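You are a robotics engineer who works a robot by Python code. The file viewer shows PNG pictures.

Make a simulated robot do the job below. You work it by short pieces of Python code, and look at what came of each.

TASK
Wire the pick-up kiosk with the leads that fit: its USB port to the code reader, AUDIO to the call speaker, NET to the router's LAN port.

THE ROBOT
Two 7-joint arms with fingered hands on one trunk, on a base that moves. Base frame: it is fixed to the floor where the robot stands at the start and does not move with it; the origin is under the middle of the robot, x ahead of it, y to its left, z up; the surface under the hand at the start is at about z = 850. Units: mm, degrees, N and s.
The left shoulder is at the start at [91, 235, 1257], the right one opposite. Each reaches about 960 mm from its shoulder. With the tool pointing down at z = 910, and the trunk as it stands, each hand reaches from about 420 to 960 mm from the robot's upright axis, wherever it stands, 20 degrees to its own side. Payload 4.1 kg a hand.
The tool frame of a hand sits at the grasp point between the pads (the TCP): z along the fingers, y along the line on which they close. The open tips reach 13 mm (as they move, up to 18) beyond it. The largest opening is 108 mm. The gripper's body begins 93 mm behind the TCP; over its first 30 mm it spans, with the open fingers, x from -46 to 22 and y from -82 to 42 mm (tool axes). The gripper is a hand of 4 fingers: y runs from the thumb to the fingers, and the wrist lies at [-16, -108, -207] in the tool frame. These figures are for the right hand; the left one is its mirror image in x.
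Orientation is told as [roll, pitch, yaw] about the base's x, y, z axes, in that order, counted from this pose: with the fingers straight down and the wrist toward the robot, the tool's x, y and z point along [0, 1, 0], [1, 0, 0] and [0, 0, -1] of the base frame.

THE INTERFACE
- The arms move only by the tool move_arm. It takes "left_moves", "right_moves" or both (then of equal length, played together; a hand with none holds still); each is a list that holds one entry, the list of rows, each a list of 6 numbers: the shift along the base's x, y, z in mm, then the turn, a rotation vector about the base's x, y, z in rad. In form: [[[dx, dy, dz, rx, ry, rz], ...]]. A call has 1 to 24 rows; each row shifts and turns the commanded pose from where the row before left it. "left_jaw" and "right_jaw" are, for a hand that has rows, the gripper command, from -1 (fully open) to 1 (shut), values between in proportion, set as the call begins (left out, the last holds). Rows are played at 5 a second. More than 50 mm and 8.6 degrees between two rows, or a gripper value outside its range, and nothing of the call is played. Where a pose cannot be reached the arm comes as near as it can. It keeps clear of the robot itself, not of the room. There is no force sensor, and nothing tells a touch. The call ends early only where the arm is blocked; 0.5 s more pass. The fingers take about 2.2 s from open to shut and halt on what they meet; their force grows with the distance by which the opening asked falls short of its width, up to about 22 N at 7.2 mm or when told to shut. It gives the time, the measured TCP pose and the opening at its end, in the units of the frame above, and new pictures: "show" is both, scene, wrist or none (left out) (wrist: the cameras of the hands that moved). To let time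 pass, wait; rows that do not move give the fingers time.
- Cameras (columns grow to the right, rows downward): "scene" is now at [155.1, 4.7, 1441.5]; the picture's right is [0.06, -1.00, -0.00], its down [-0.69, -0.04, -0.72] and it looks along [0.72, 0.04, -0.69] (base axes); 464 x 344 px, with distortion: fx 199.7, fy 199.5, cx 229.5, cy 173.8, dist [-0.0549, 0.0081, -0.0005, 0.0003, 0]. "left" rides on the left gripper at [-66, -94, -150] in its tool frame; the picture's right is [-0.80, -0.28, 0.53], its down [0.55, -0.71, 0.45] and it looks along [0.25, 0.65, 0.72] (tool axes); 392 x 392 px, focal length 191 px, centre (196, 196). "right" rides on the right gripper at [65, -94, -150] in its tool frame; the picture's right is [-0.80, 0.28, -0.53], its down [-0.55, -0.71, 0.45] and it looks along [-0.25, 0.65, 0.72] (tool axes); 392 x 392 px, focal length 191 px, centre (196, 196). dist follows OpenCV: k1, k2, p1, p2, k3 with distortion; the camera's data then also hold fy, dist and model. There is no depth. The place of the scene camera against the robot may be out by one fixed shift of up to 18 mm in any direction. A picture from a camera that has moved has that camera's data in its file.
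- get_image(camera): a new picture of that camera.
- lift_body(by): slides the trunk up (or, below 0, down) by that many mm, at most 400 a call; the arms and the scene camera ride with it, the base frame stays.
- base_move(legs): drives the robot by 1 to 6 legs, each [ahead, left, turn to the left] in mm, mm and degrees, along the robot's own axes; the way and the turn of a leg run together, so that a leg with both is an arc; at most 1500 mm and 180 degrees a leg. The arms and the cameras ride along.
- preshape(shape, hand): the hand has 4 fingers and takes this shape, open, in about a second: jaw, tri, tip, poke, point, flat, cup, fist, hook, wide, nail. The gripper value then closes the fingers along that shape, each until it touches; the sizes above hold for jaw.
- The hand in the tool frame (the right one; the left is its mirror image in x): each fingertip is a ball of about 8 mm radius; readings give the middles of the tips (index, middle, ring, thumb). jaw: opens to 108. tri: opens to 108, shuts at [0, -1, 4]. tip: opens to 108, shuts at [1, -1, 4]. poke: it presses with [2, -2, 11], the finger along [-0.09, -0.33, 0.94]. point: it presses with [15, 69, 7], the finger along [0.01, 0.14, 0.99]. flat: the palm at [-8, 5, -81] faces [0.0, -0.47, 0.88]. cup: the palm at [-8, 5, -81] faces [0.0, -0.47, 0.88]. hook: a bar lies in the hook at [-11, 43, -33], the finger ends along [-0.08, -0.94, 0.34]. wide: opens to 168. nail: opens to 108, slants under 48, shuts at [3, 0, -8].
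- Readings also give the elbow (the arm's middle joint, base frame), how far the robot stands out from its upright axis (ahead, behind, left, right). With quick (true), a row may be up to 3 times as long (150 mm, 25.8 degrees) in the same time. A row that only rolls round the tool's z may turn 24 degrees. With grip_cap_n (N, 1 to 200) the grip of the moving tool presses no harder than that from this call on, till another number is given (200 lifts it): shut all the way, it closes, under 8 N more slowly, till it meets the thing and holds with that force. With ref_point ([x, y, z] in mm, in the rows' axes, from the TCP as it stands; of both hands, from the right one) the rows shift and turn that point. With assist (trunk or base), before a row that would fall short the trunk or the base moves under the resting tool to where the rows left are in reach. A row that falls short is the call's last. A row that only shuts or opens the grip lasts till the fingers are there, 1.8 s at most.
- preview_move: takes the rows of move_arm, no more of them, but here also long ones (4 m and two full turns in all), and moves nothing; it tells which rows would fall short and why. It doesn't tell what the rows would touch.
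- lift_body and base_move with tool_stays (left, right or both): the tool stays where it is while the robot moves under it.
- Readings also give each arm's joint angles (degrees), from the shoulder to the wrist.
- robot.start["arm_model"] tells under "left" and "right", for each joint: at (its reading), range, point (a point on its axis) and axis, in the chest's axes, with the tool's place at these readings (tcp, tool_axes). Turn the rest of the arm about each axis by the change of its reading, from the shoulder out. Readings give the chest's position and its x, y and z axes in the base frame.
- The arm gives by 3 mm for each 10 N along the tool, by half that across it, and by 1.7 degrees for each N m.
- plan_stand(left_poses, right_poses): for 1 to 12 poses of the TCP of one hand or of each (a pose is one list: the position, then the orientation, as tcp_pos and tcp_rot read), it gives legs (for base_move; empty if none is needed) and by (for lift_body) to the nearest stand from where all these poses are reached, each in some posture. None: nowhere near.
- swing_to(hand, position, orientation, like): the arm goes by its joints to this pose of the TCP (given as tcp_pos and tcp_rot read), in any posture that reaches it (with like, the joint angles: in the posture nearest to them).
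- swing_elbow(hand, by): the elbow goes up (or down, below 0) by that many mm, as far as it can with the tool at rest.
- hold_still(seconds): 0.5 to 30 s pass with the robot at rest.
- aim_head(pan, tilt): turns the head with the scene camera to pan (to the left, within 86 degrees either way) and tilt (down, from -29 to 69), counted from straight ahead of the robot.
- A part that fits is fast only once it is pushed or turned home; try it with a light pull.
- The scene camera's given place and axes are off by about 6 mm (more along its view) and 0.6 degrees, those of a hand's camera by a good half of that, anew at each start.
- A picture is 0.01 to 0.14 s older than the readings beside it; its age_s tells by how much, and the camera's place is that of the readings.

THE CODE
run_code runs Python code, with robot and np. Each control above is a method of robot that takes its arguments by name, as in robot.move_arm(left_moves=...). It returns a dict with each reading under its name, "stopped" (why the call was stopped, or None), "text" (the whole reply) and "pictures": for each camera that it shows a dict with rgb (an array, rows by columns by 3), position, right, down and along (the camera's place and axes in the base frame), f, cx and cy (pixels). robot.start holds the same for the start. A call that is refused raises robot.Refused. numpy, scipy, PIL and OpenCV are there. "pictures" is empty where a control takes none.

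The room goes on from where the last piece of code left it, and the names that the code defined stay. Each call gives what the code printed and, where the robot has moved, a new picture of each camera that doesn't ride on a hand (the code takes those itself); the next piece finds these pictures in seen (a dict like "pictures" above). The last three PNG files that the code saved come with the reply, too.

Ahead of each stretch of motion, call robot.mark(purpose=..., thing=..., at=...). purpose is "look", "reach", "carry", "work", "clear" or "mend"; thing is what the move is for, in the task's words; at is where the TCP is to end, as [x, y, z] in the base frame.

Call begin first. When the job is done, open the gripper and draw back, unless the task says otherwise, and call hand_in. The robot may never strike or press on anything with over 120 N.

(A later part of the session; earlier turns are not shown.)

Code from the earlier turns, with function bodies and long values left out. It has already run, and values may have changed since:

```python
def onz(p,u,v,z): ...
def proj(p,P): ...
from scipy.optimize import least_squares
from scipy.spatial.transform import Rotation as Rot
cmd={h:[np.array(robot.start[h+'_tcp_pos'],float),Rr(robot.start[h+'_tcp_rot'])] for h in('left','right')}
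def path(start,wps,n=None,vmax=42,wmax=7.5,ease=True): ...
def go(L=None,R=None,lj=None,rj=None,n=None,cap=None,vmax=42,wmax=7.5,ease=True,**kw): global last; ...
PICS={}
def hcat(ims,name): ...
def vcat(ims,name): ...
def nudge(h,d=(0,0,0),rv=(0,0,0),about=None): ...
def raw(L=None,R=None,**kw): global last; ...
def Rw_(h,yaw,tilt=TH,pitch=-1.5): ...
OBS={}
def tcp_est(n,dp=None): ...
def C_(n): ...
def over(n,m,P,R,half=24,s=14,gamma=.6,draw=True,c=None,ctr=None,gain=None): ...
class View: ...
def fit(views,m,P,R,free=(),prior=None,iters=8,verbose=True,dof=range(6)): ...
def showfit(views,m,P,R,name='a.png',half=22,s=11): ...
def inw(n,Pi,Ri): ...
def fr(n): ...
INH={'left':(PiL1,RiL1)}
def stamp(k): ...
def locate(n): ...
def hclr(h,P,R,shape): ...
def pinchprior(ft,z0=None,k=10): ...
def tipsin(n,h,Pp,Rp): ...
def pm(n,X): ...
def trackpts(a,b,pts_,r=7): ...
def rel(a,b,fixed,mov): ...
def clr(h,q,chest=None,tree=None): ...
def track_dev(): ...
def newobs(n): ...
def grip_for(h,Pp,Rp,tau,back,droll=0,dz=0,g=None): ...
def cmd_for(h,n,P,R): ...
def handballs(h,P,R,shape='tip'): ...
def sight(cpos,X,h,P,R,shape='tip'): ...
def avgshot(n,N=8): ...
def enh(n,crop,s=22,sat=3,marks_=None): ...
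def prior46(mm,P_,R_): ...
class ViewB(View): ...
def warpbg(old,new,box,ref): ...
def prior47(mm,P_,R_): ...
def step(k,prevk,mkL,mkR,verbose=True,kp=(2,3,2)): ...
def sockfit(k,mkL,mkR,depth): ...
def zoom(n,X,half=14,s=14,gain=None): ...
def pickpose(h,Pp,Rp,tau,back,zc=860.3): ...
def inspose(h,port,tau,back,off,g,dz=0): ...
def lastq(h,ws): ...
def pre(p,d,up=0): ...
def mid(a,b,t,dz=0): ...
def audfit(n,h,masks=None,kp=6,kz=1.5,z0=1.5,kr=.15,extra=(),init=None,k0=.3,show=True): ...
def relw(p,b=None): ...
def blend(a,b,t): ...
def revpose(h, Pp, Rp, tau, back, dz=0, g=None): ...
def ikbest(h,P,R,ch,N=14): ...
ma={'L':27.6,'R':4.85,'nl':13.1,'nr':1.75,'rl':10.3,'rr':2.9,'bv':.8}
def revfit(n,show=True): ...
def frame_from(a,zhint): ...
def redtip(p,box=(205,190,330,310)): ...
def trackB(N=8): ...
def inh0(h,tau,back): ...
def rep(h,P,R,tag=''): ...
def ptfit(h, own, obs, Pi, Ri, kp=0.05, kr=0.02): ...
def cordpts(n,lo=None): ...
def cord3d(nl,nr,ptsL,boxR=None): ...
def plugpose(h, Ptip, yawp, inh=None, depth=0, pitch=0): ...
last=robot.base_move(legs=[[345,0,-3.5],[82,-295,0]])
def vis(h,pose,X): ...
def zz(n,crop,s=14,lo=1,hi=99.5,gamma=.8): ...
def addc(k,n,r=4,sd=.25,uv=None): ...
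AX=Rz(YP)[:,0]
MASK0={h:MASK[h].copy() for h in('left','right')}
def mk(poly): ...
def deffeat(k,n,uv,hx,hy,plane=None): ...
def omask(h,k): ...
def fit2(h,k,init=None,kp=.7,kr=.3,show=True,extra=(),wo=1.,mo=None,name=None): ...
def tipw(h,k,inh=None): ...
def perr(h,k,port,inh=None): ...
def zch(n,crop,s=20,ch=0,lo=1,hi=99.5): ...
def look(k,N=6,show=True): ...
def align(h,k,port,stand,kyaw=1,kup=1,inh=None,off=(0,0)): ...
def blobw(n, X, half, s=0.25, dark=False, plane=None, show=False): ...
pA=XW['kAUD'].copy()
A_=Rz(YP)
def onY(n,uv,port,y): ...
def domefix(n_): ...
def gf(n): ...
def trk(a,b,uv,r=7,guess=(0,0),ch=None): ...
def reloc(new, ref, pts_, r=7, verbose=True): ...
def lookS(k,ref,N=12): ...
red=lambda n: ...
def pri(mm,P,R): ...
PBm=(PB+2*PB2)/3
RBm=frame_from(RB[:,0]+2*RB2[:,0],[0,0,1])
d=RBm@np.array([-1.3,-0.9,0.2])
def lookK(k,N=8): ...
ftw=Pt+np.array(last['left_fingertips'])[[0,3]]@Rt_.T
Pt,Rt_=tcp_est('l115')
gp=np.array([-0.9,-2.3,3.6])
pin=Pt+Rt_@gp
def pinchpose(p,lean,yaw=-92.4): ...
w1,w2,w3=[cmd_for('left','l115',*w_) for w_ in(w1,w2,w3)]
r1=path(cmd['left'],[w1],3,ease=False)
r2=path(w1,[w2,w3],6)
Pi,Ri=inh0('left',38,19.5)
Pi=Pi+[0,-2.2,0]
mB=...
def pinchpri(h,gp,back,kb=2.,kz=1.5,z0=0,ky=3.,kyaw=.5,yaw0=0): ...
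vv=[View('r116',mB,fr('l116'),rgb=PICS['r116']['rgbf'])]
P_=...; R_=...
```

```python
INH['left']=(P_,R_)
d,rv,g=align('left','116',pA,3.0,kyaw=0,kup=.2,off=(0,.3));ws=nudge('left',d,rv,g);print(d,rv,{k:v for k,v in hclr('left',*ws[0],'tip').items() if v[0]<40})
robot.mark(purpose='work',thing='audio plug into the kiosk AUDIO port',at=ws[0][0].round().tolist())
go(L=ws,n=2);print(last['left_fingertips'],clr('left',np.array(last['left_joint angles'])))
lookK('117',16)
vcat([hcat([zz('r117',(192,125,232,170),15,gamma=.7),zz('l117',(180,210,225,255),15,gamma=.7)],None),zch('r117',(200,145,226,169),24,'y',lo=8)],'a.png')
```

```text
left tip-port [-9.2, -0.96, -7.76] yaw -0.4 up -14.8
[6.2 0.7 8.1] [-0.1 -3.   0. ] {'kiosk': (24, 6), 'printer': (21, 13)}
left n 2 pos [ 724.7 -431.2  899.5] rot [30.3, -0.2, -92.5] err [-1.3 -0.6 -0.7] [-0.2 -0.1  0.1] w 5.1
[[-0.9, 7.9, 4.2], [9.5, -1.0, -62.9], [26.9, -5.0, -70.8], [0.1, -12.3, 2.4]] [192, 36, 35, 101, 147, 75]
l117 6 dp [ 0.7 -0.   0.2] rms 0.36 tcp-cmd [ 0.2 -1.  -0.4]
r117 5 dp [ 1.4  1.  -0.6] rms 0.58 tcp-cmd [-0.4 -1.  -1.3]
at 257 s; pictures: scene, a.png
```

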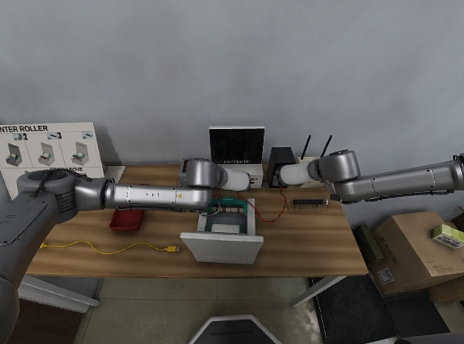

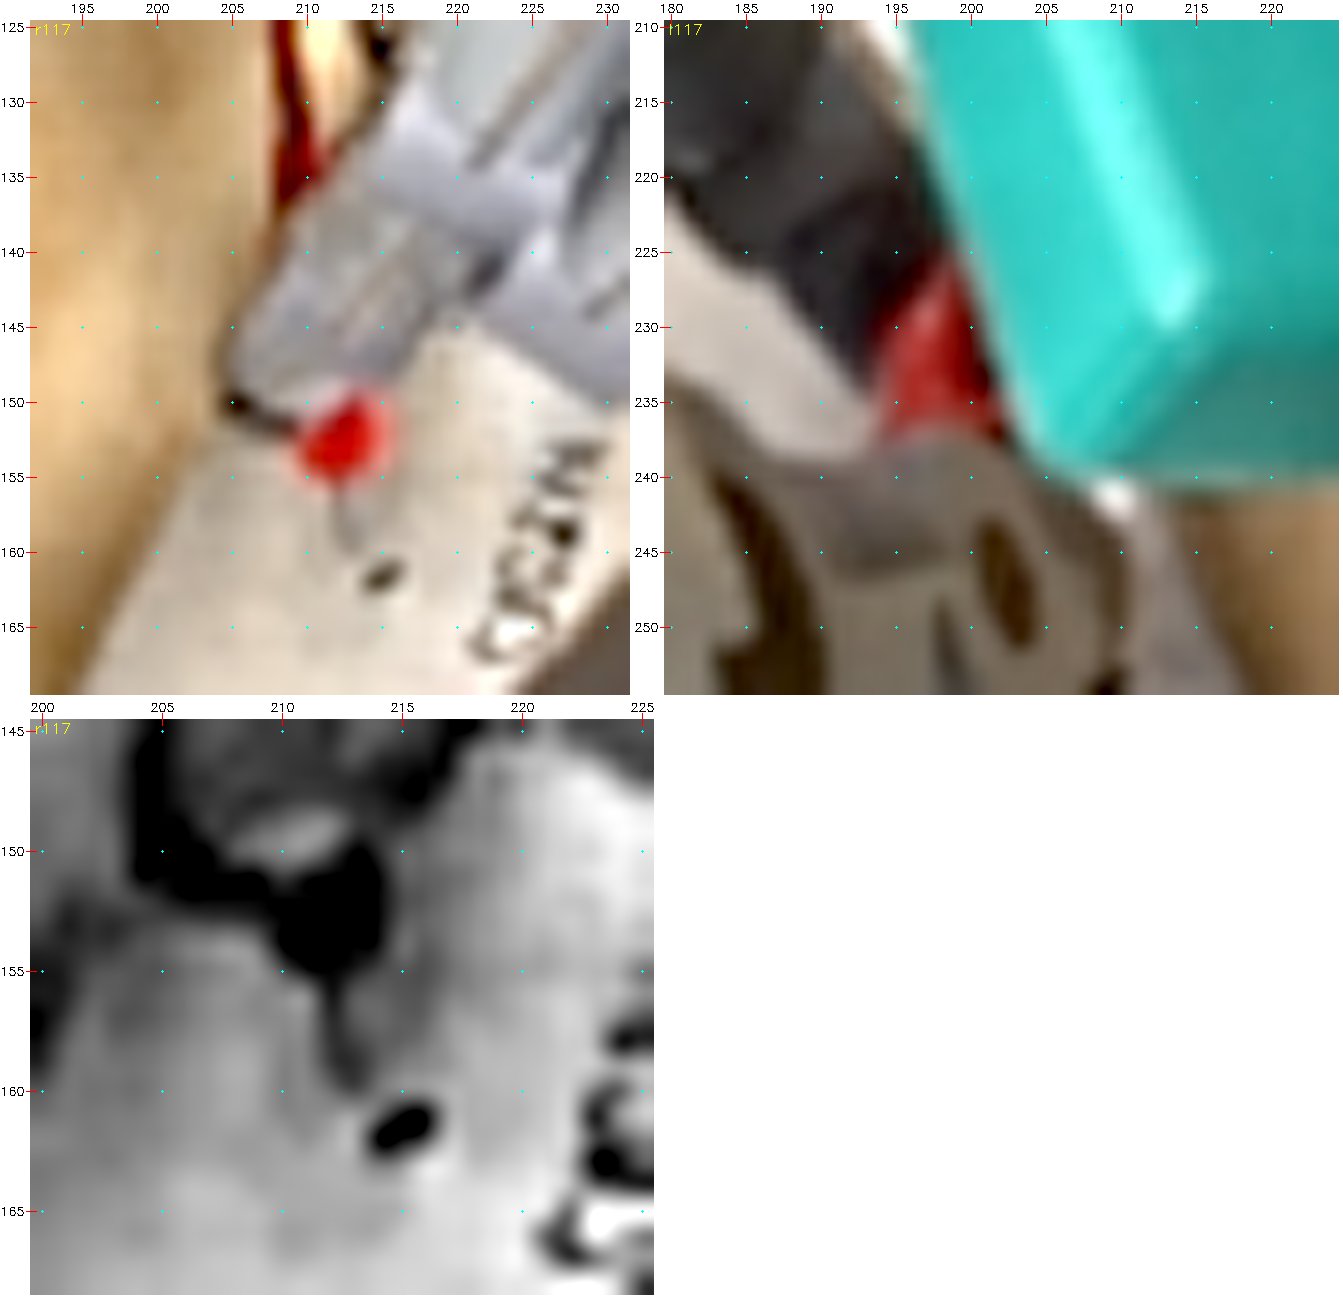

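```python
mB=[[(211.5,134.5),(216,124),(236,124),(236,150),(219,145.5),(215.5,149.5),(212,149.3),(209.3,151.8),(203,151.5),(203,143),(208.5,139)],[(213.5,161),(217.5,159),(218,164),(212.5,164)]]
mO=[[(196,212),(200,224),(204,238),(203,240),(198,236),(193,238),(185,240),(180,265),(230,265),(230,205)],[(180,212),(196,212),(198,223),(193,230),(192,234),(180,222)]]
vv=[View('r117',mB,fr('l117'),rgb=PICS['r117']['rgbf']),View('l117',mO,fr('l117'),rgb=PICS['l117']['rgbf'],w=.7)]
for kyaw in(3,.5):
    _,P_,R_=fit(vv,ma,*INH['left'],prior=pinchpri('left',np.array([-.7,-2.2,3.6]),19.,kb=.5,kz=.5,kyaw=kyaw,ky=2),dof=(0,1,2,4,5),iters=20,verbose=False);rep('left',P_,R_);perr('left','117',pA,(P_,R_))
showfit(vv,ma,P_,R_,name='b.png',half=22,s=12)
for y in(-2,0,2):print(y,onY('r117',(213.4,159.5),pA,y),onY('r117',(212.3,153.3),pA,y),onY('r117',(209.6,132),pA,y))
```

```text
left tau 42.4 yaw 0.1 tips [[-16.3, -8.7, -0.3], [-16.8, 11.5, 1.7]] front [11.3 -0.8 15. ] tip [21.  -0.8 23.8]
left tip-port [-4.69, -1.36, -0.07] yaw -0.3 up -12.2
 left tau 42.3 yaw 0.7 tips [[-16.2, -8.7, -0.3], [-16.9, 11.5, 1.7]] front [11.4 -0.6 14.9] tip [21.  -0.5 23.8]
left tip-port [-4.66, -1.68, -0.0] yaw -0.9 up -12.1
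-2 [-5.92, -2.0, -0.08] [-17.75, -2.0, 2.83] [-53.71, -2.0, 13.41]
0 [-4.77, 0.0, -1.06] [-16.69, -0.0, 1.87] [-52.92, 0.0, 12.53]
2 [-3.62, 2.0, -2.05] [-15.63, 2.0, 0.9] [-52.14, 2.0, 11.65]
at 257 s; pictures: b.png
```

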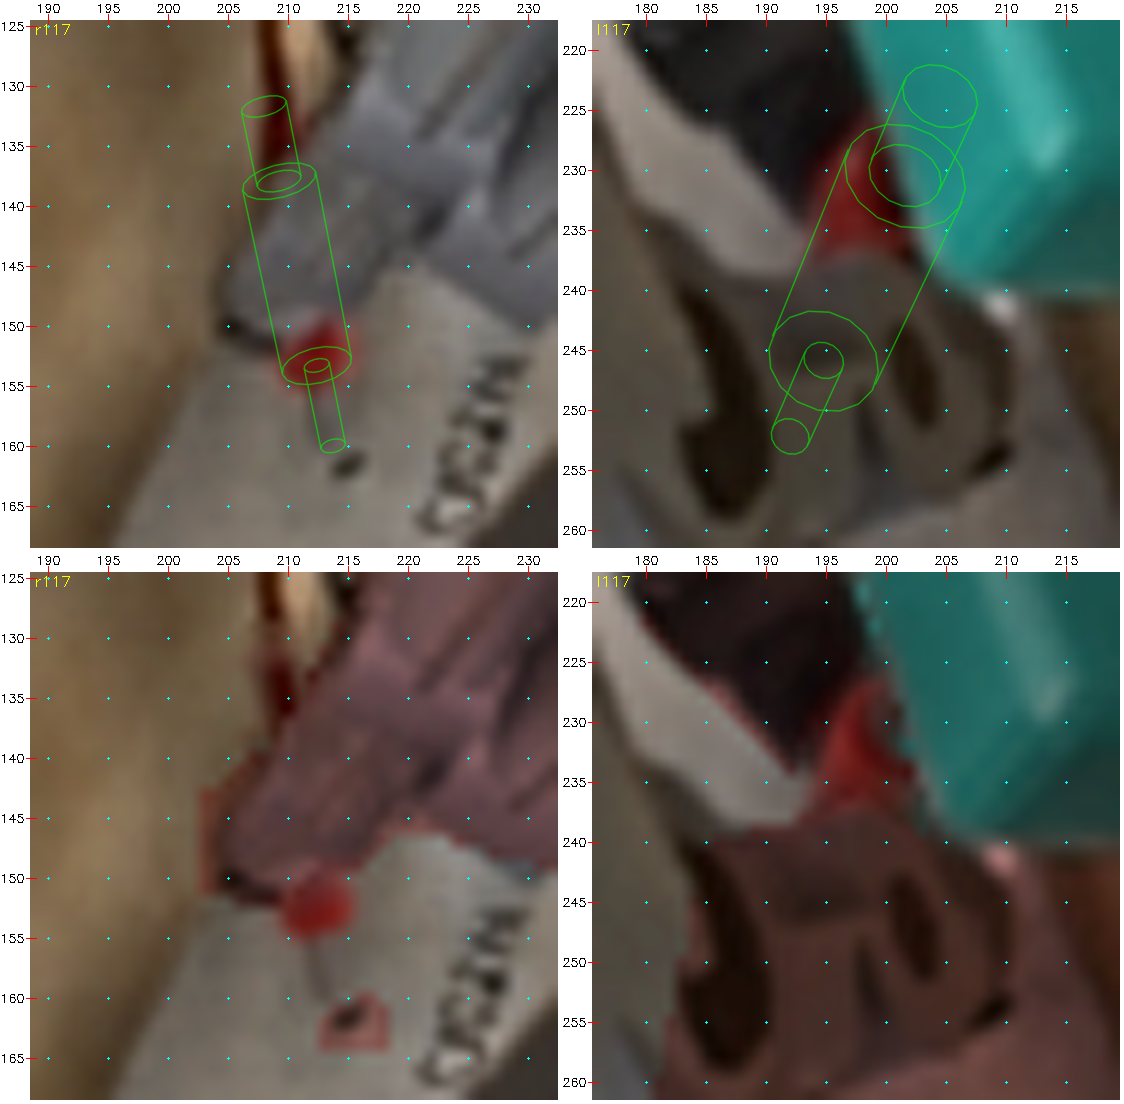

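```python
def ptfit2(h,own,obs,Pi,Ri,gp,sy=.7,sz=1.5,yaw0=0,syaw=2.5):
    Pt,Rt_=fr(own)
    def ap(x): return Pi+x[:3],Ri@Rot.from_rotvec([0,x[3],x[4]]).as_matrix()
    def f(x):
        P,R=ap(x);r=[(proj(C_(n),Pt+Rt_@(P+R[:,0]*s))[0]-[u,v])/sd for n,s,u,v,sd in obs];t=(gp-P)@R
        return np.r_[np.ravel(r),t[1]/sy,t[2]/sz,(R[1,0]*57-yaw0)/syaw]
    s=least_squares(f,np.zeros(5));print('res',s.fun.round(1));return ap(s.x)
P_,R_=ptfit2('left','l117',[('r117',12.6,213.4,159.6,.3),('r117',0,212.3,153.2,.4),('r117',-37.9,209.5,131.8,.5),('l117',-27.6,200.0,230.4,.6)],P_,R_,np.array([-.5,-2.2,3.6]))
rep('left',P_,R_);perr('left','117',pA,(P_,R_));INH['left']=(P_,R_)
hcat([over('r117',ma,*inw('l117',P_,R_),22,14),over('l117',ma,*inw('l117',P_,R_),22,14)],'a.png')
```

```text
res [-0.2 -0.3  0.3 -0.2 -0.2 -0.1  0.1  0.9  1.4 -0.3 -0.2]
 left tau 45.9 yaw -0.5 tips [[-16.5, -9.1, -1.2], [-17.0, 11.1, 0.8]] front [11.4 -1.4 15.2] tip [20.5 -1.5 24.6]
left tip-port [-4.7, -0.65, -1.0] yaw 0.3 up -15.7
at 257 s; pictures: a.png
```

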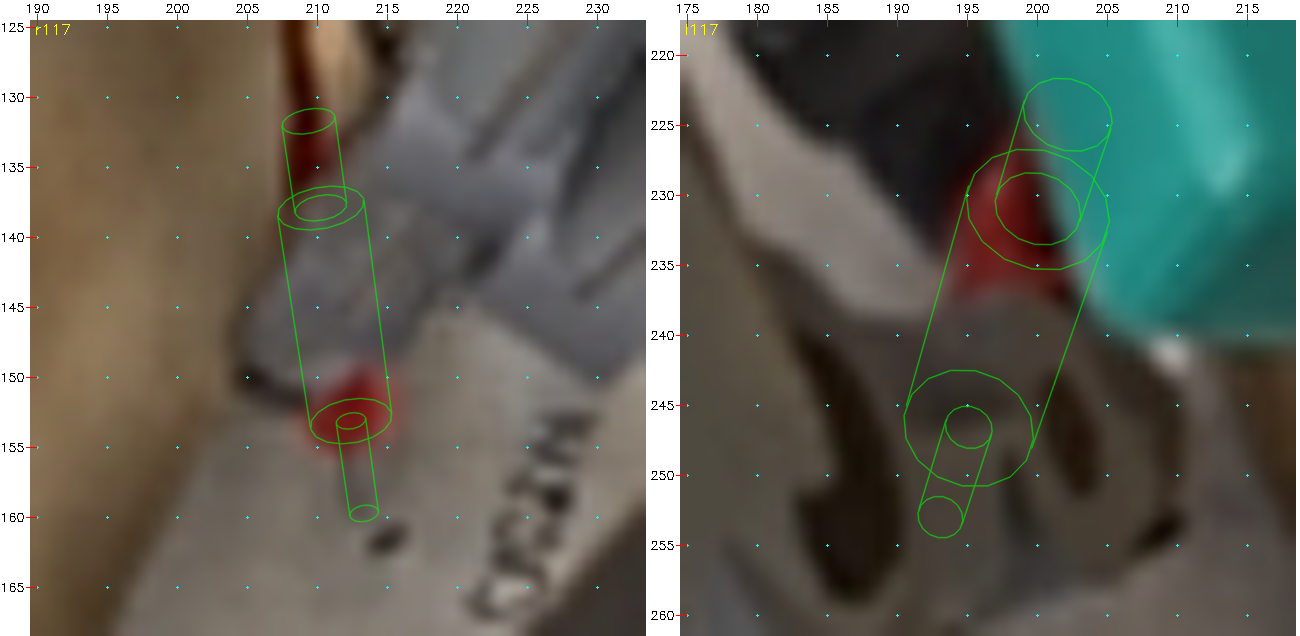

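```python
raw(L=[list(A_@[3.2,.7,1.5]),list(A_@[3.0,0,-.5])])
lookK('118',12);perr('left','118',pA)
def showK(k):
    vcat([hcat([over('r'+k,ma,*inw('l'+k,*INH['left']),22,13),zch('r'+k,(200,145,226,169),22,'y',lo=8),over('l'+k,ma,*inw('l'+k,*INH['left']),22,13)],None)],'a.png')
showK('118')
```

```text
left pos [ 730.8 -429.2  902.7] rot [30.0, -0.1, -92.7] err [-1.4  1.   1.5] [-0.1  0.2 -0.1] w 5.4 [[-0.9, 7.9, 4.2], [0.1, -12.3, 2.4]]
l118 6 dp [ 0.  -0.9 -0.4] rms 0.25 tcp-cmd [-0.6 -1.2  0.5]
r118 6 dp [ 1.6  0.8 -0.7] rms 1.05 tcp-cmd [-0.5 -1.4 -1.4]
left tip-port [0.66, -0.3, 0.89] yaw 0.2 up -15.8
at 258 s; pictures: scene, a.png
```

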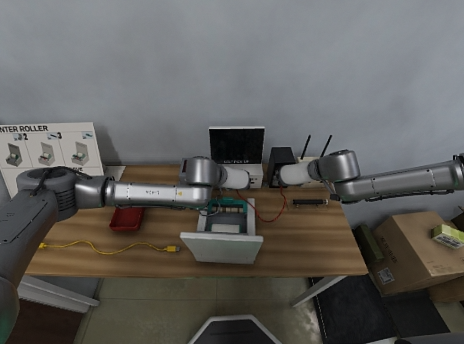

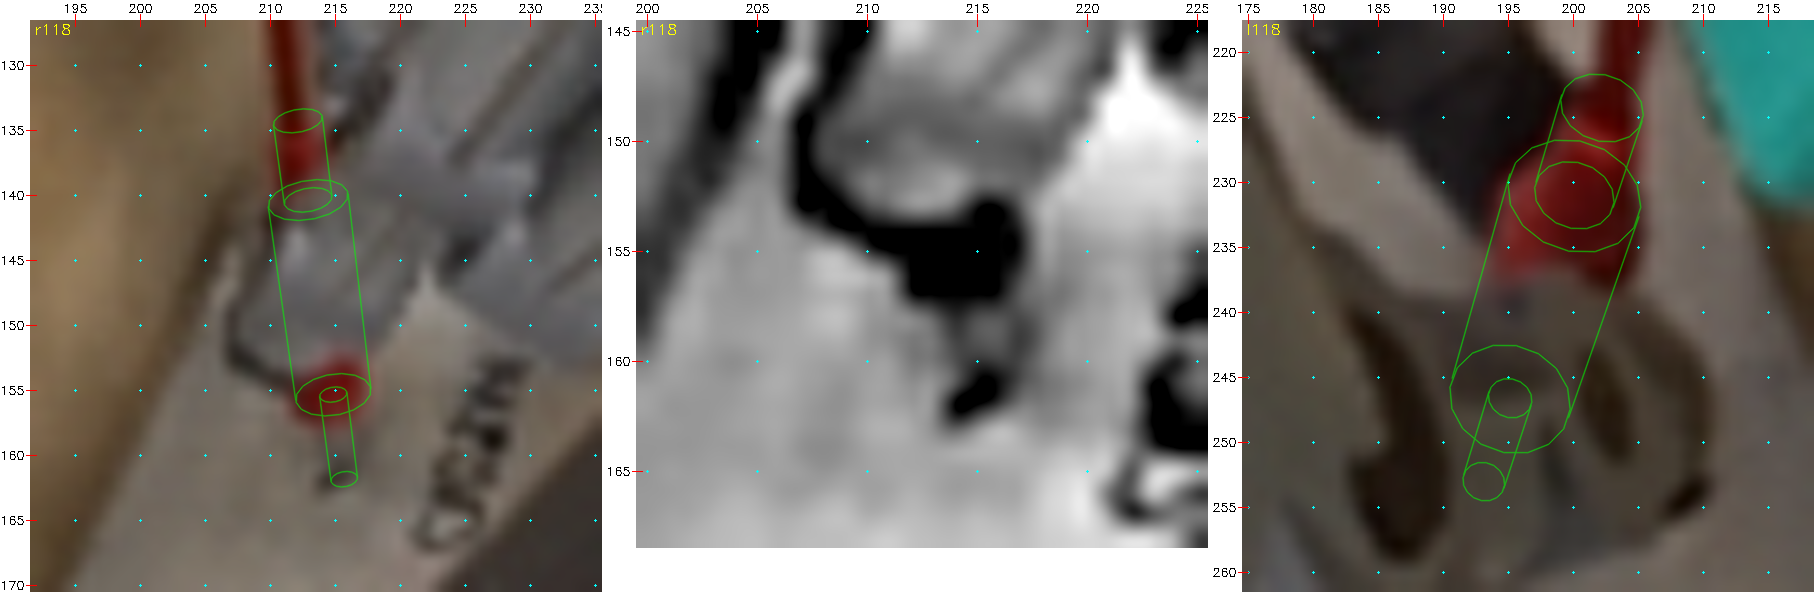

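```python
raw(L=[list(A_@[1.2,.3,-1.3]),list(A_@[1.3,0,-1.4])])
def lookK(k,N=8):
    stamp(k);avgshot('l'+k,N);avgshot('r'+k,N);newobs('l'+k);newobs('r'+k);addc('kNET','r'+k,5,.2);locate('l'+k);locate('r'+k)
lookK('119',12);perr('left','119',pA);showK('119')
print('plug in own view',trk('l118','l119',(200,229),5))
```

```text
left pos [ 731.6 -430.6  899. ] rot [30.0, -0.1, -92.8] err [-3.1 -0.6  0.5] [-0.1  0.2 -0.2] w 5.4 [[-0.9, 7.9, 4.2], [0.1, -12.3, 2.4]]
l119 6 dp [0.5 0.3 0.5] rms 0.29 tcp-cmd [-2.2 -1.2  0.6]
r119 5 dp [ 0.9  0.7 -0. ] rms 0.9 tcp-cmd [-1.4 -1.4 -0.6]
left tip-port [1.55, -0.06, -1.75] yaw 0.1 up -15.8
plug in own view (array([0.8, 0.1]), 0.7907847166061401)
at 259 s; pictures: scene, a.png
```

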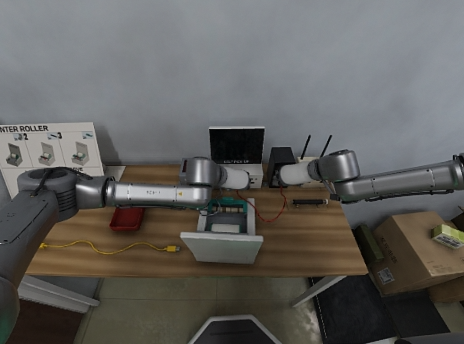

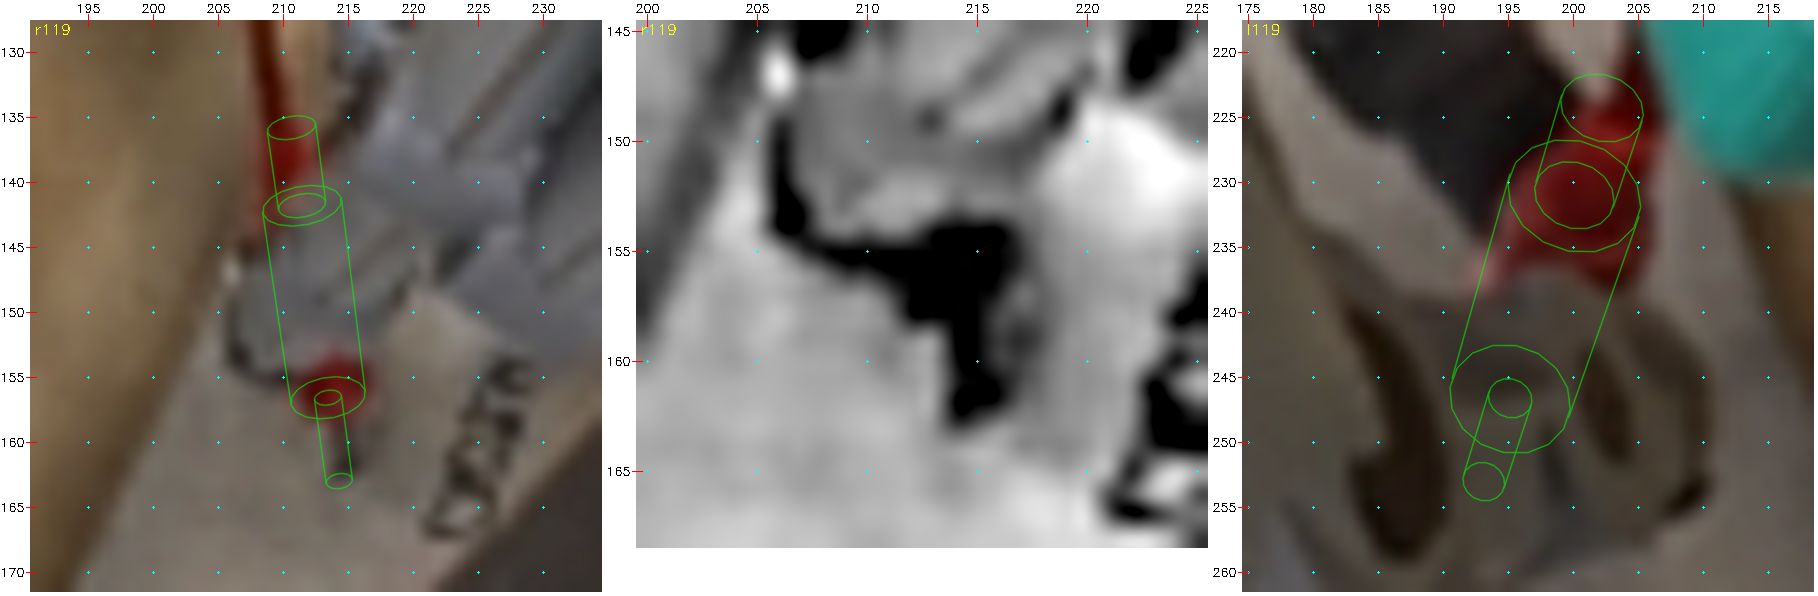

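```python
Pt,Rt_=tcp_est('l119');print('pinch-port',A_.T@(Pt+Rt_@np.array([-.5,-1.8,3.6])-pA))
raw(L=[list(A_@[.2,0,-2.1])]*3)
lookK('120',12);Pt,Rt_=tcp_est('l120');print('pinch-port',A_.T@(Pt+Rt_@np.array([-.5,-1.8,3.6])-pA))
def showK2(k,dep=None):
    a=[zz('r'+k,(195,128,230,168),14,gamma=.7),zch('r'+k,(200,145,226,169),22,'y',lo=8),zz('l'+k,(185,212,225,252),14,gamma=.7)];hcat(a,'a.png')
showK2('120')
```

```text
pinch-port [-27.2   0.5   5.9]
left pos [ 734.7 -430.9  893.4] rot [30.4, -0.1, -92.7] err [-0.6 -0.9  1.2] [-0.1 -0.2 -0.1] w 5.4 [[-0.9, 7.9, 4.2], [0.1, -12.3, 2.4]]
l120 6 dp [ 0.5 -0.7 -0.1] rms 0.32 tcp-cmd [ 0.3 -1.7  1.1]
r120 3 dp [ 1.2  0.8 -0.4] rms 0.75 tcp-cmd [-0.6 -1.2 -1.1]
pinch-port [-24.    0.    0.1]
at 260 s; pictures: scene, a.png
```

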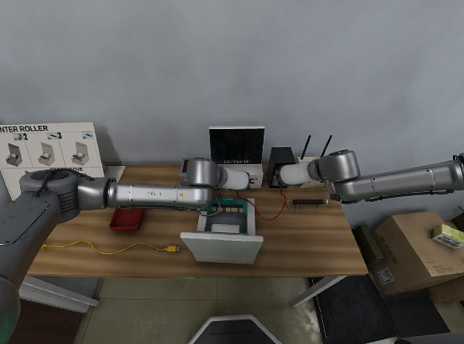

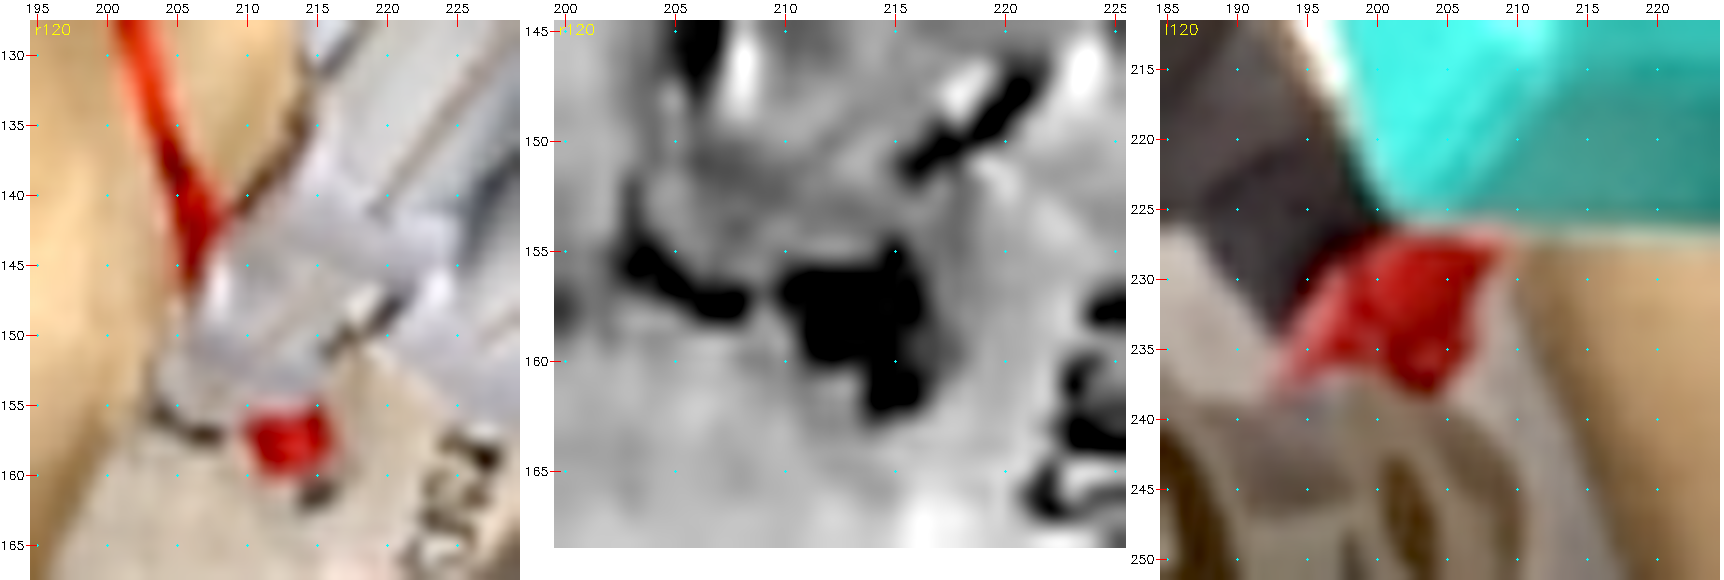

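```python
raw(L=[list(A_@[3,0.05,0])]*4)
lookK('121',10);Pt,Rt_=tcp_est('l121');print('pinch-port',A_.T@(Pt+Rt_@np.array([-.5,-1.8,3.6])-pA))
Pf,Rf=pA,A_
hcat([over('r121',ma,Pf,Rf,24,14),zz('r121',(195,133,230,173),16,gamma=.7),over('l121',ma,Pf,Rf,24,14)],'a.png')
```

```text
left pos [ 743.4 -432.   893.3] rot [30.1, -0.2, -92.7] err [-3.9 -1.7  1.1] [-0.2  0.1 -0.1] w 5.8 [[-0.9, 7.9, 4.2], [0.1, -12.3, 2.4]]
l121 6 dp [-0.2 -0.1  0.7] rms 0.3 tcp-cmd [-3.8 -1.8  0.1]
r121 3 dp [ 0.  -0.3 -0.5] rms 0.91 tcp-cmd [-0.9 -1.  -0.9]
pinch-port [-16.1  -0.1  -0.9]
at 262 s; pictures: scene
```

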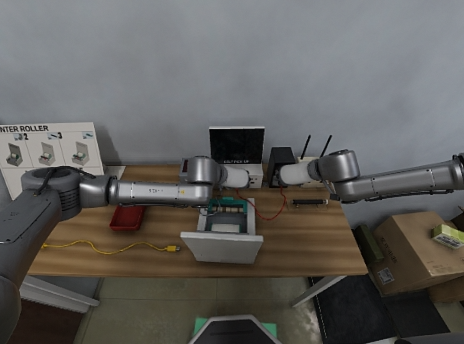

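```python
_=hcat([over('r121',ma,pA,A_,24,14),zz('r121',(195,133,230,173),16,gamma=.7),over('l121',ma,pA,A_,24,14)],'k121.png')
```

```text
at 262 s; pictures: none, as the robot has not moved
```

View /workdir/runs/start0/k121.png

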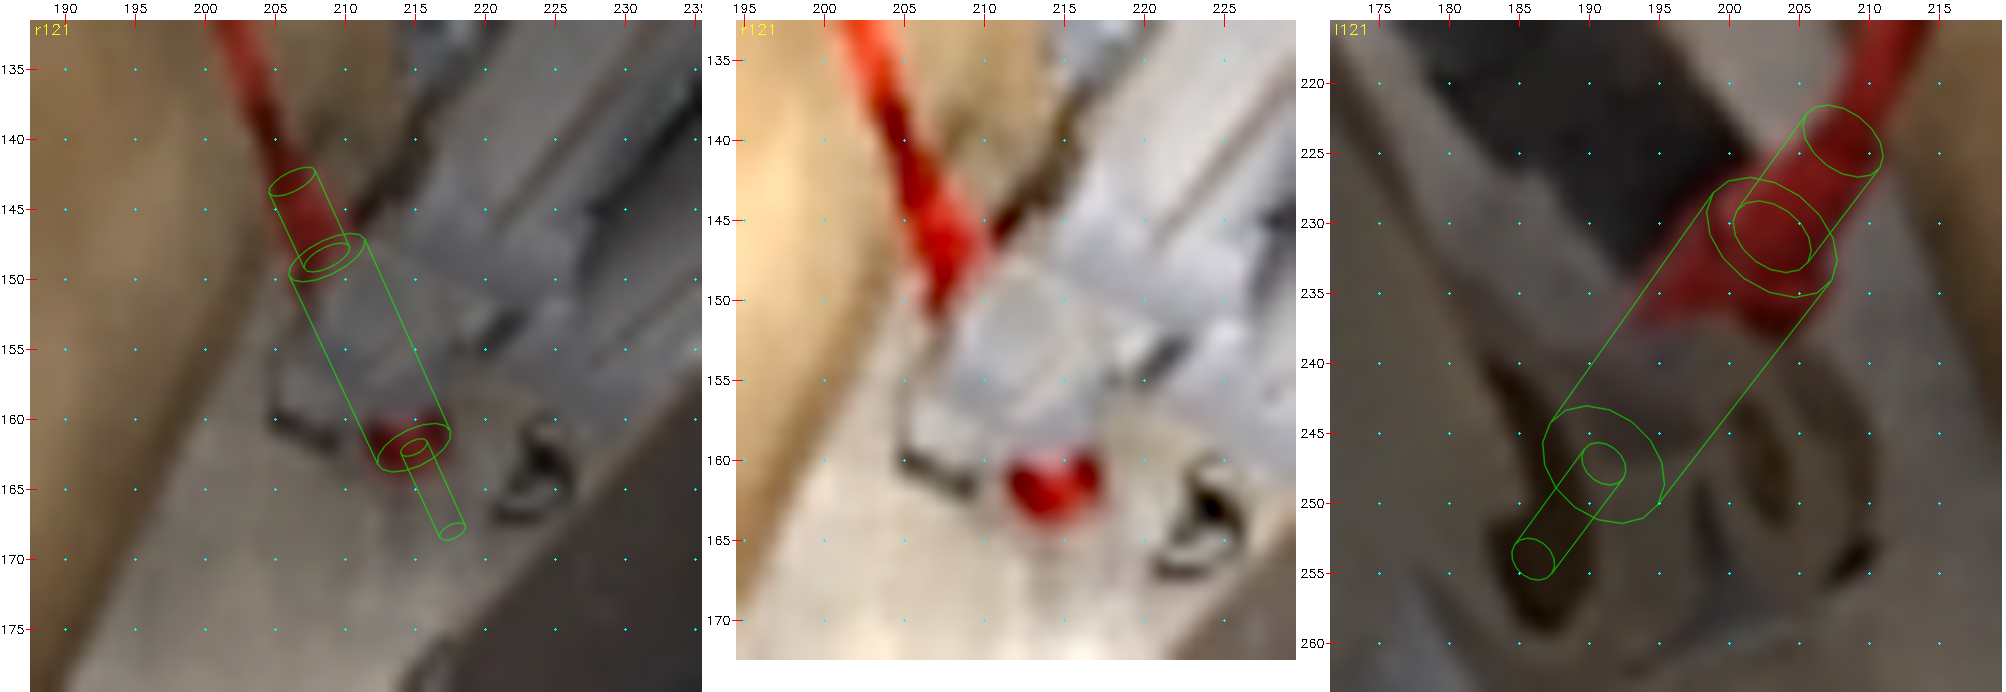

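```python
raw(L=[list(A_@[2,0,0])]);stamp('122');avgshot('r122',8)
raw(L=[list(A_@[-4.2,0.2,0])]*2);stamp('123');avgshot('r123',8);avgshot('l123',4)
for k in('122','123'):print(k,'plug',trk('r121','r'+k,(214.5,162),4,ch=red),trk('r121','r'+k,(207,145),4,ch=red),'background',np.round(trk('r121','r'+k,(205,186),6)[0],2),np.round(trk('r121','r'+k,(153,131),6)[0],2))
hcat([zz('r'+k,(195,133,230,173),16,gamma=.7) for k in('121','122','123')],'a.png');None
```

```text
left pos [ 743.9 -432.   893.4] rot [30.0, -0.3, -92.7] err [-5.4 -1.6  1.2] [-0.3  0.2 -0.1] w 5.8 [[-0.9, 7.9, 4.2], [0.1, -12.3, 2.4]]
left pos [ 741.7 -429.9  893.1] rot [30.4, -0.2, -92.7] err [ 0.8 -0.2  0.9] [-0.2 -0.2 -0.1] w 5.8 [[-0.5, 9.0, 4.7], [0.1, -12.3, 2.4]]
122 plug (array([-0. ,  0.2]), 0.9966062903404236) (array([0.2, 0.4]), 0.9955822229385376) background [0.  0.1] [-0.1 -0. ]
123 plug (array([ 0. , -1.2]), 0.989057719707489) (array([ 0.2, -1.1]), 0.9923153519630432) background [ 0.2 -0.6] [-0.  -0.8]
at 263 s; pictures: scene, a.png
```

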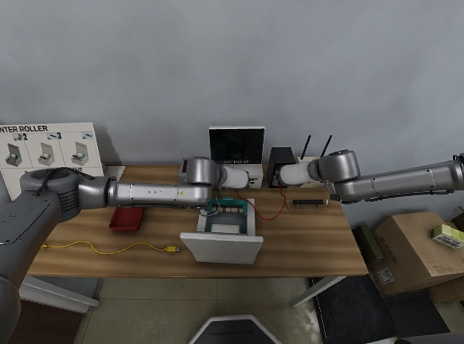

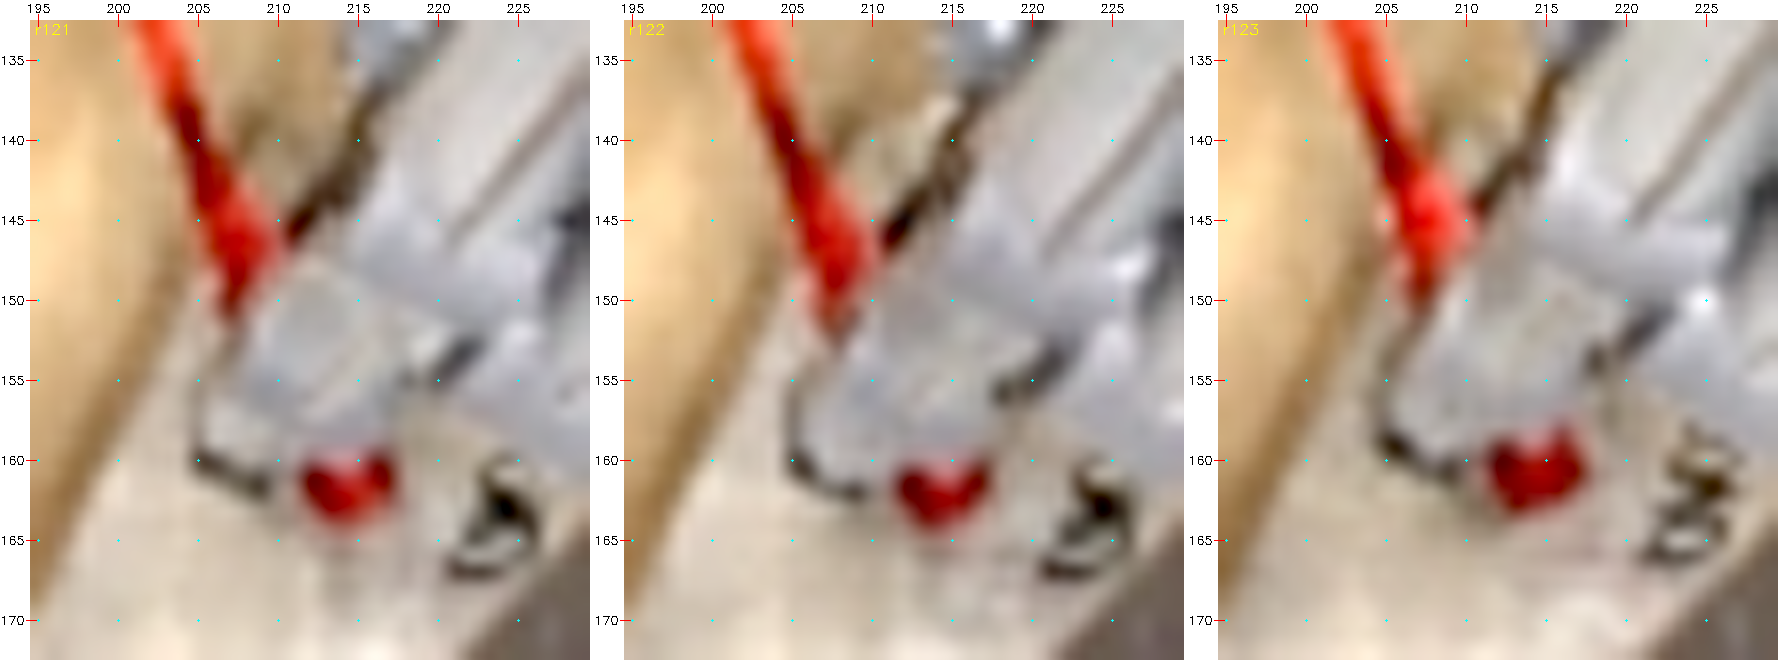

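```python
for n_ in('l99','r99'):print(n_,newobs(n_))
hcat([zz('r99',(112,285,152,330),13),zz('l99',(195,175,230,212),14),zz('r99',(180,148,212,182),14)],'a.png')
cand=[]
for n_,p in PICS.items():
    if p['cam'] in('left','right'):
        try:c=C_(n_)
        except Exception:continue
        for nm,X in(('R',np.array([524,-203,858.])),('L',np.array([547,250,858.]))):
            dd=(X-c['position'])@c['along']
            if dd<50:continue
            u=proj(c,X)[0]
            if 15<u.min() and u.max()<377 and not MASK0[p['cam']][int(u[1]),int(u[0])] and dd<420:cand.append((nm,n_,int(dd),u.round().astype(int).tolist()))
print(cand)
```

```text
l99 ['po1', 'po4', 'po5', 'po7', 'po8', 'po11', 'po12', 'po14', 'po15', 'po17', 'po21', 'po26', 'po27', 'po28', 'po30', 'po34', 'po35', 'po38', 'po39', 'po40']
r99 ['rLab', 'winNLp', 'winNRp', 'winFLp']
Traceback (most recent call last):
  File "code247", line 5, in <module>
    if p['cam'] in('left','right'):
       ~^^^^^^^
KeyError: 'cam'
at 263 s; pictures: a.png
```

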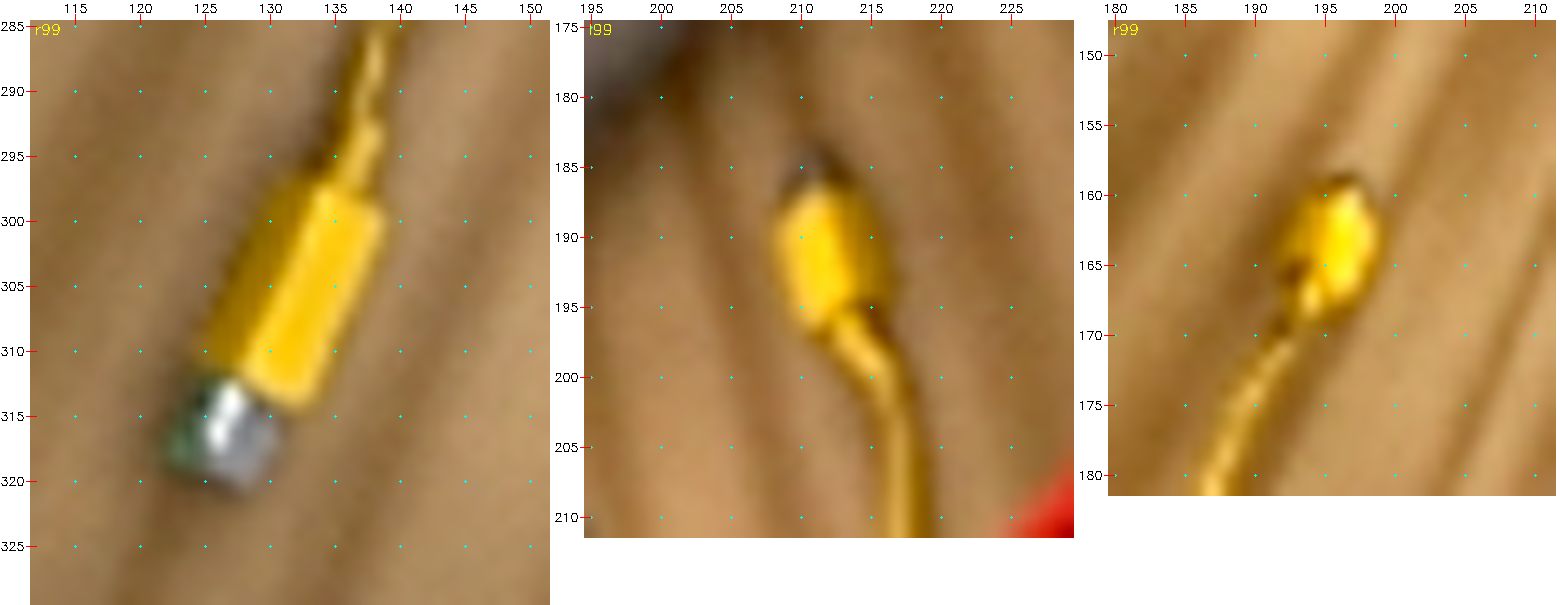

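```python
for n_ in('l99','r99'):locate(n_)
cand=[]
for n_,p in PICS.items():
    if p.get('cam') in('left','right'):
        try:c=C_(n_)
        except Exception:continue
        for nm,X in(('R',np.array([524,-203,858.])),('L',np.array([547,250,858.]))):
            dd=(X-c['position'])@c['along']
            if dd<50:continue
            u=proj(c,X)[0]
            if 15<u.min() and u.max()<377 and not MASK0[p['cam']][int(u[1]),int(u[0])] and dd<420:cand.append((nm,n_,int(dd),u.round().astype(int).tolist()))
print(cand)
sel_=sorted(cand,key=lambda t:t[2])[:12]
ims=[zz(n_,(max(0,u[0]-24),max(0,u[1]-24),min(392,u[0]+24),min(392,u[1]+24)),8) for nm,n_,dd,u in sel_]
vcat([hcat(ims[i:i+4],None) for i in range(0,len(ims),4)],'a.png');None
```

```text
l99 20 dp [ 0.8 -0.9 -0.3] rms 0.78 tcp-cmd [ 1.  -1.6 -1.1]
r99 4 dp [ 0.3 -1.   0.4] rms 0.52 tcp-cmd [-0.5 -0.4  0.3]
[('L', 'l1', 404, [296, 322]), ('L', 'l2', 275, [247, 300]), ('R', 'r2', 231, [100, 282]), ('R', 'r3', 168, [154, 272]), ('R', 'r8', 171, [126, 299]), ('R', 'r11', 255, [39, 45]), ('R', 'r12', 256, [40, 45]), ('R', 'r13', 256, [40, 46]), ('R', 'r14', 256, [40, 45]), ('R', 'r14b', 256, [40, 45]), ('R', 'r15', 257, [41, 46]), ('R', 'r16', 257, [40, 46]), ('R', 'r17', 257, [40, 46]), ('R', 'r18', 257, [40, 46]), ('R', 'r19', 256, [40, 46]), ('R', 'r20', 256, [40, 46]), ('R', 'r21', 256, [40, 45]), ('R', 'r22', 256, [40, 45]), ('R', 'r23', 256, [40, 45]), ('R', 'r24', 256, [40, 45]), ('R', 'r33', 278, [59, 75]), ('R', 'r34', 227, [81, 30]), ('R', 'r35', 305, [48, 98]), ('R', 'r36', 305, [48, 98]), ('R', 'r37', 338, [119, 61]), ('R', 'r38', 341, [124, 65]), ('R', 'r39', 341, [124, 65]), ('R', 'r40', 342, [126, 67]), ('R', 'r41', 351, [142, 80]), ('R', 'r42', 318, [104, 79]), ('R', 'r43', 277, [41, 132]), ('R', 'r44',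 250, [31, 125]), ('R', 'r45', 251, [31, 126]), ('L', 'l60', 323, [234, 206]), ('L', 'r60', 338, [63, 69]), ('L', 'l61', 143, [277, 106]), ('L', 'l62', 131, [260, 86]), ('L', 'l63', 125, [253, 78]), ('L', 'l64', 124, [253, 78]), ('L', 'l65', 125, [252, 80]), ('L', 'l66', 128, [266, 83]), ('R', 'r67', 278, [65, 318]), ('R', 'r99', 382, [133, 305])]
at 263 s; pictures: a.png
```

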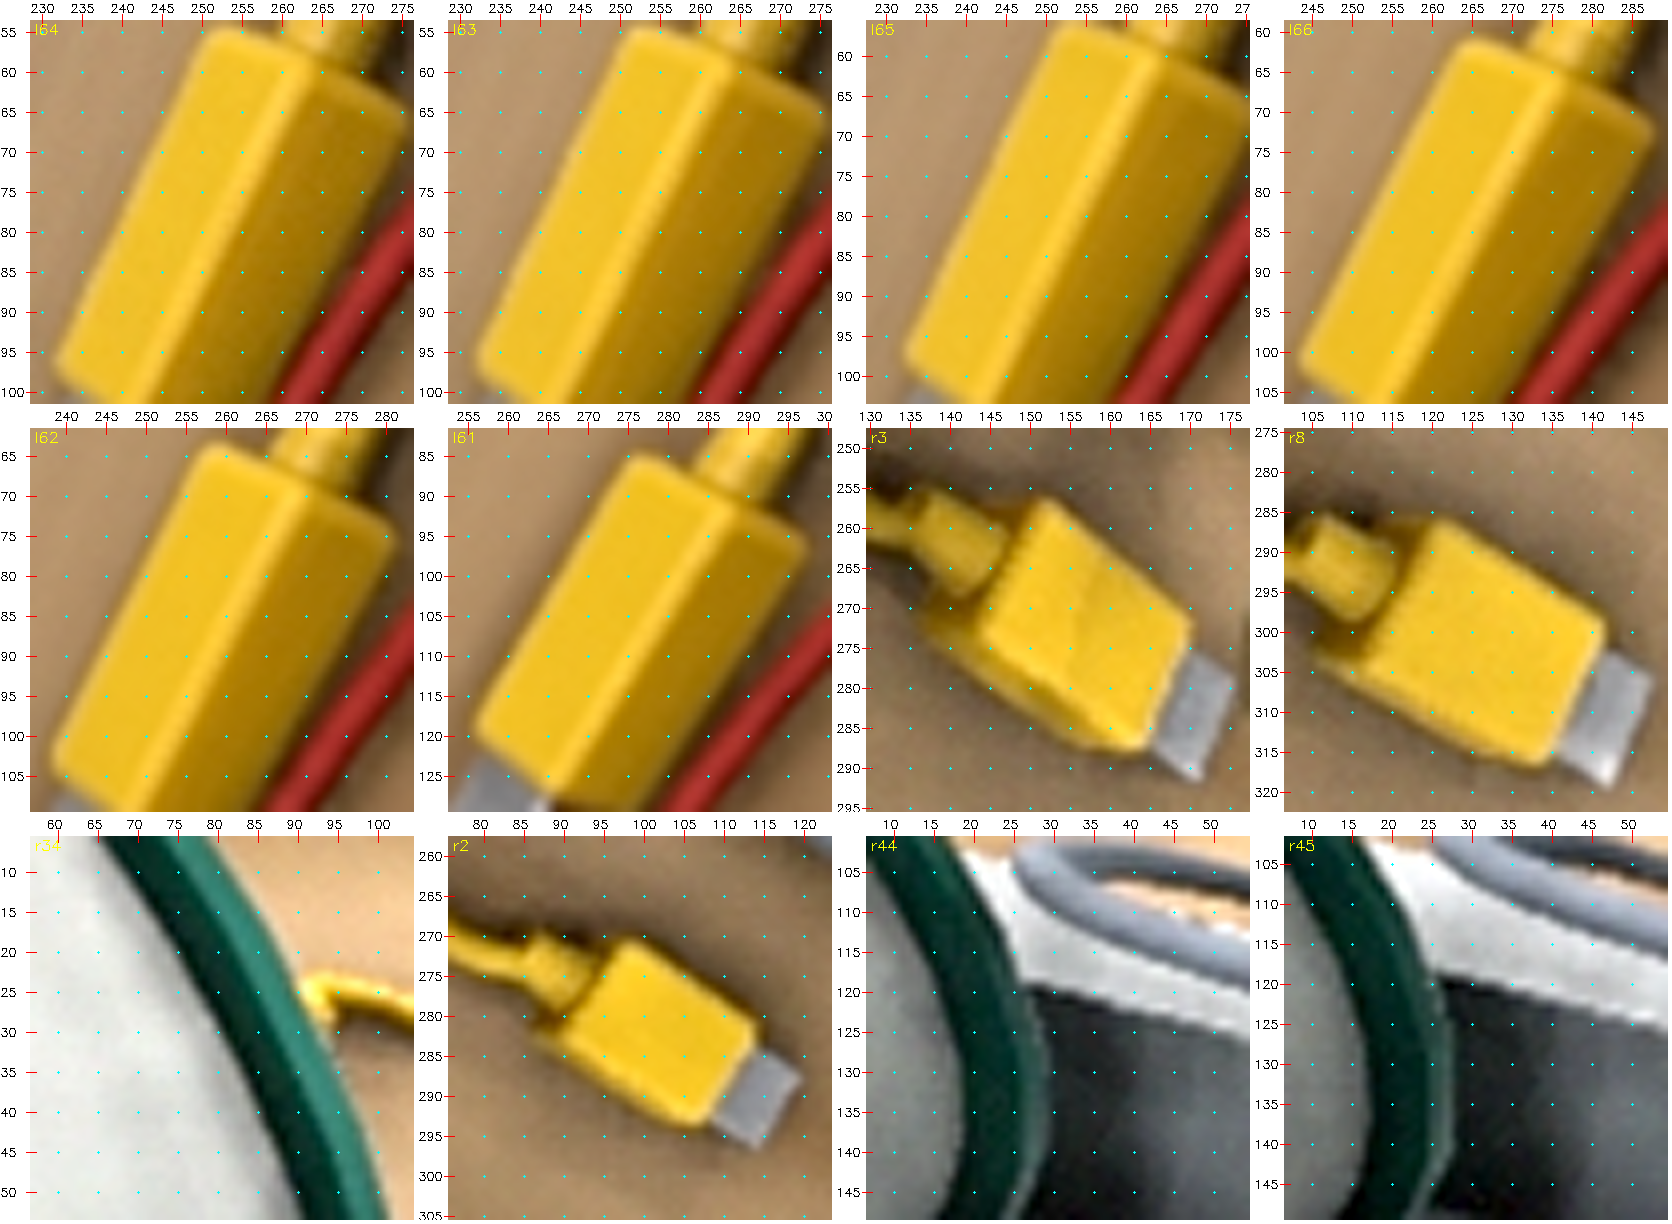

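```python
mn=dict(L=28,W=16,H=13,nl=12,nw=11.7,nh=8,rl=10,rr=3.6,bv=1.0)
c=C_('r3');Xf=onz(c,167,280,865);Xb=onz(c,148,264.5,865);print(Xf,Xb)
a_=Xf-Xb;PYR=Xf-[0,0,6.5];RYR=frame_from(a_,[0,0,1])
vR=[View('r2'),View('r3')]
def deskpri(mm,P,R): return np.r_[(P[2]-mm['H']/2-852.0)*3,R[2,0]*57*2,R[2,1]*57*2]
m1,P1,R1=fit(vR,mn,PYR,RYR,free=('L','W','H','nl','nw','nh','rr'),prior=deskpri,iters=14)
c=C_('l61');Xf=onz(c,260,123.5,865);Xb=onz(c,282,87.5,865);print(Xf,Xb)
vL=[View('l60'),View('l61'),View('l2')]
m2,P2,R2=fit(vL,m1,Xf-[0,0,6.5],frame_from(Xf-Xb,[0,0,1]),free=('L','W','H','nl','nw','nh','rr'),prior=deskpri,iters=14)
showfit(vR,m1,P1,R1,name='a.png',half=30,s=9);showfit(vL,m2,P2,R2,name='b.png',half=42,s=6)
```

```text
[ 522.5 -215.1  865. ] [ 524.  -189.1  865. ]
it 13 P [523.51, -217.35, 857.21] rpy [-0.1, 0.6, -92.7] {'L': np.float64(27.26), 'W': np.float64(15.21), 'H': np.float64(11.3), 'nl': np.float64(11.57), 'nw': np.float64(12.53), 'nh': np.float64(9.03), 'rr': np.float64(3.07)} sd [0.08, 0.03, 0.09, 0.05, 0.06, 0.02, 0.09, 0.05, 0.09, 0.12, 0.07, 0.22, 0.03]
[545.6 265.1 865. ] [544.2 238.5 865. ]
it 10 P [548.83, 266.13, 856.8] rpy [-1.4, -1.0, 88.0] {'L': np.float64(27.73), 'W': np.float64(16.59), 'H': np.float64(9.67), 'nl': np.float64(12.05), 'nw': np.float64(12.62), 'nh': np.float64(6.58), 'rr': np.float64(3.11)} sd [0.03, 0.04, 0.04, 0.05, 0.03, 0.03, 0.04, 0.06, 0.07, 0.06, 0.08, 0.09, 0.03]
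at 263 s; pictures: a.png, b.png
```

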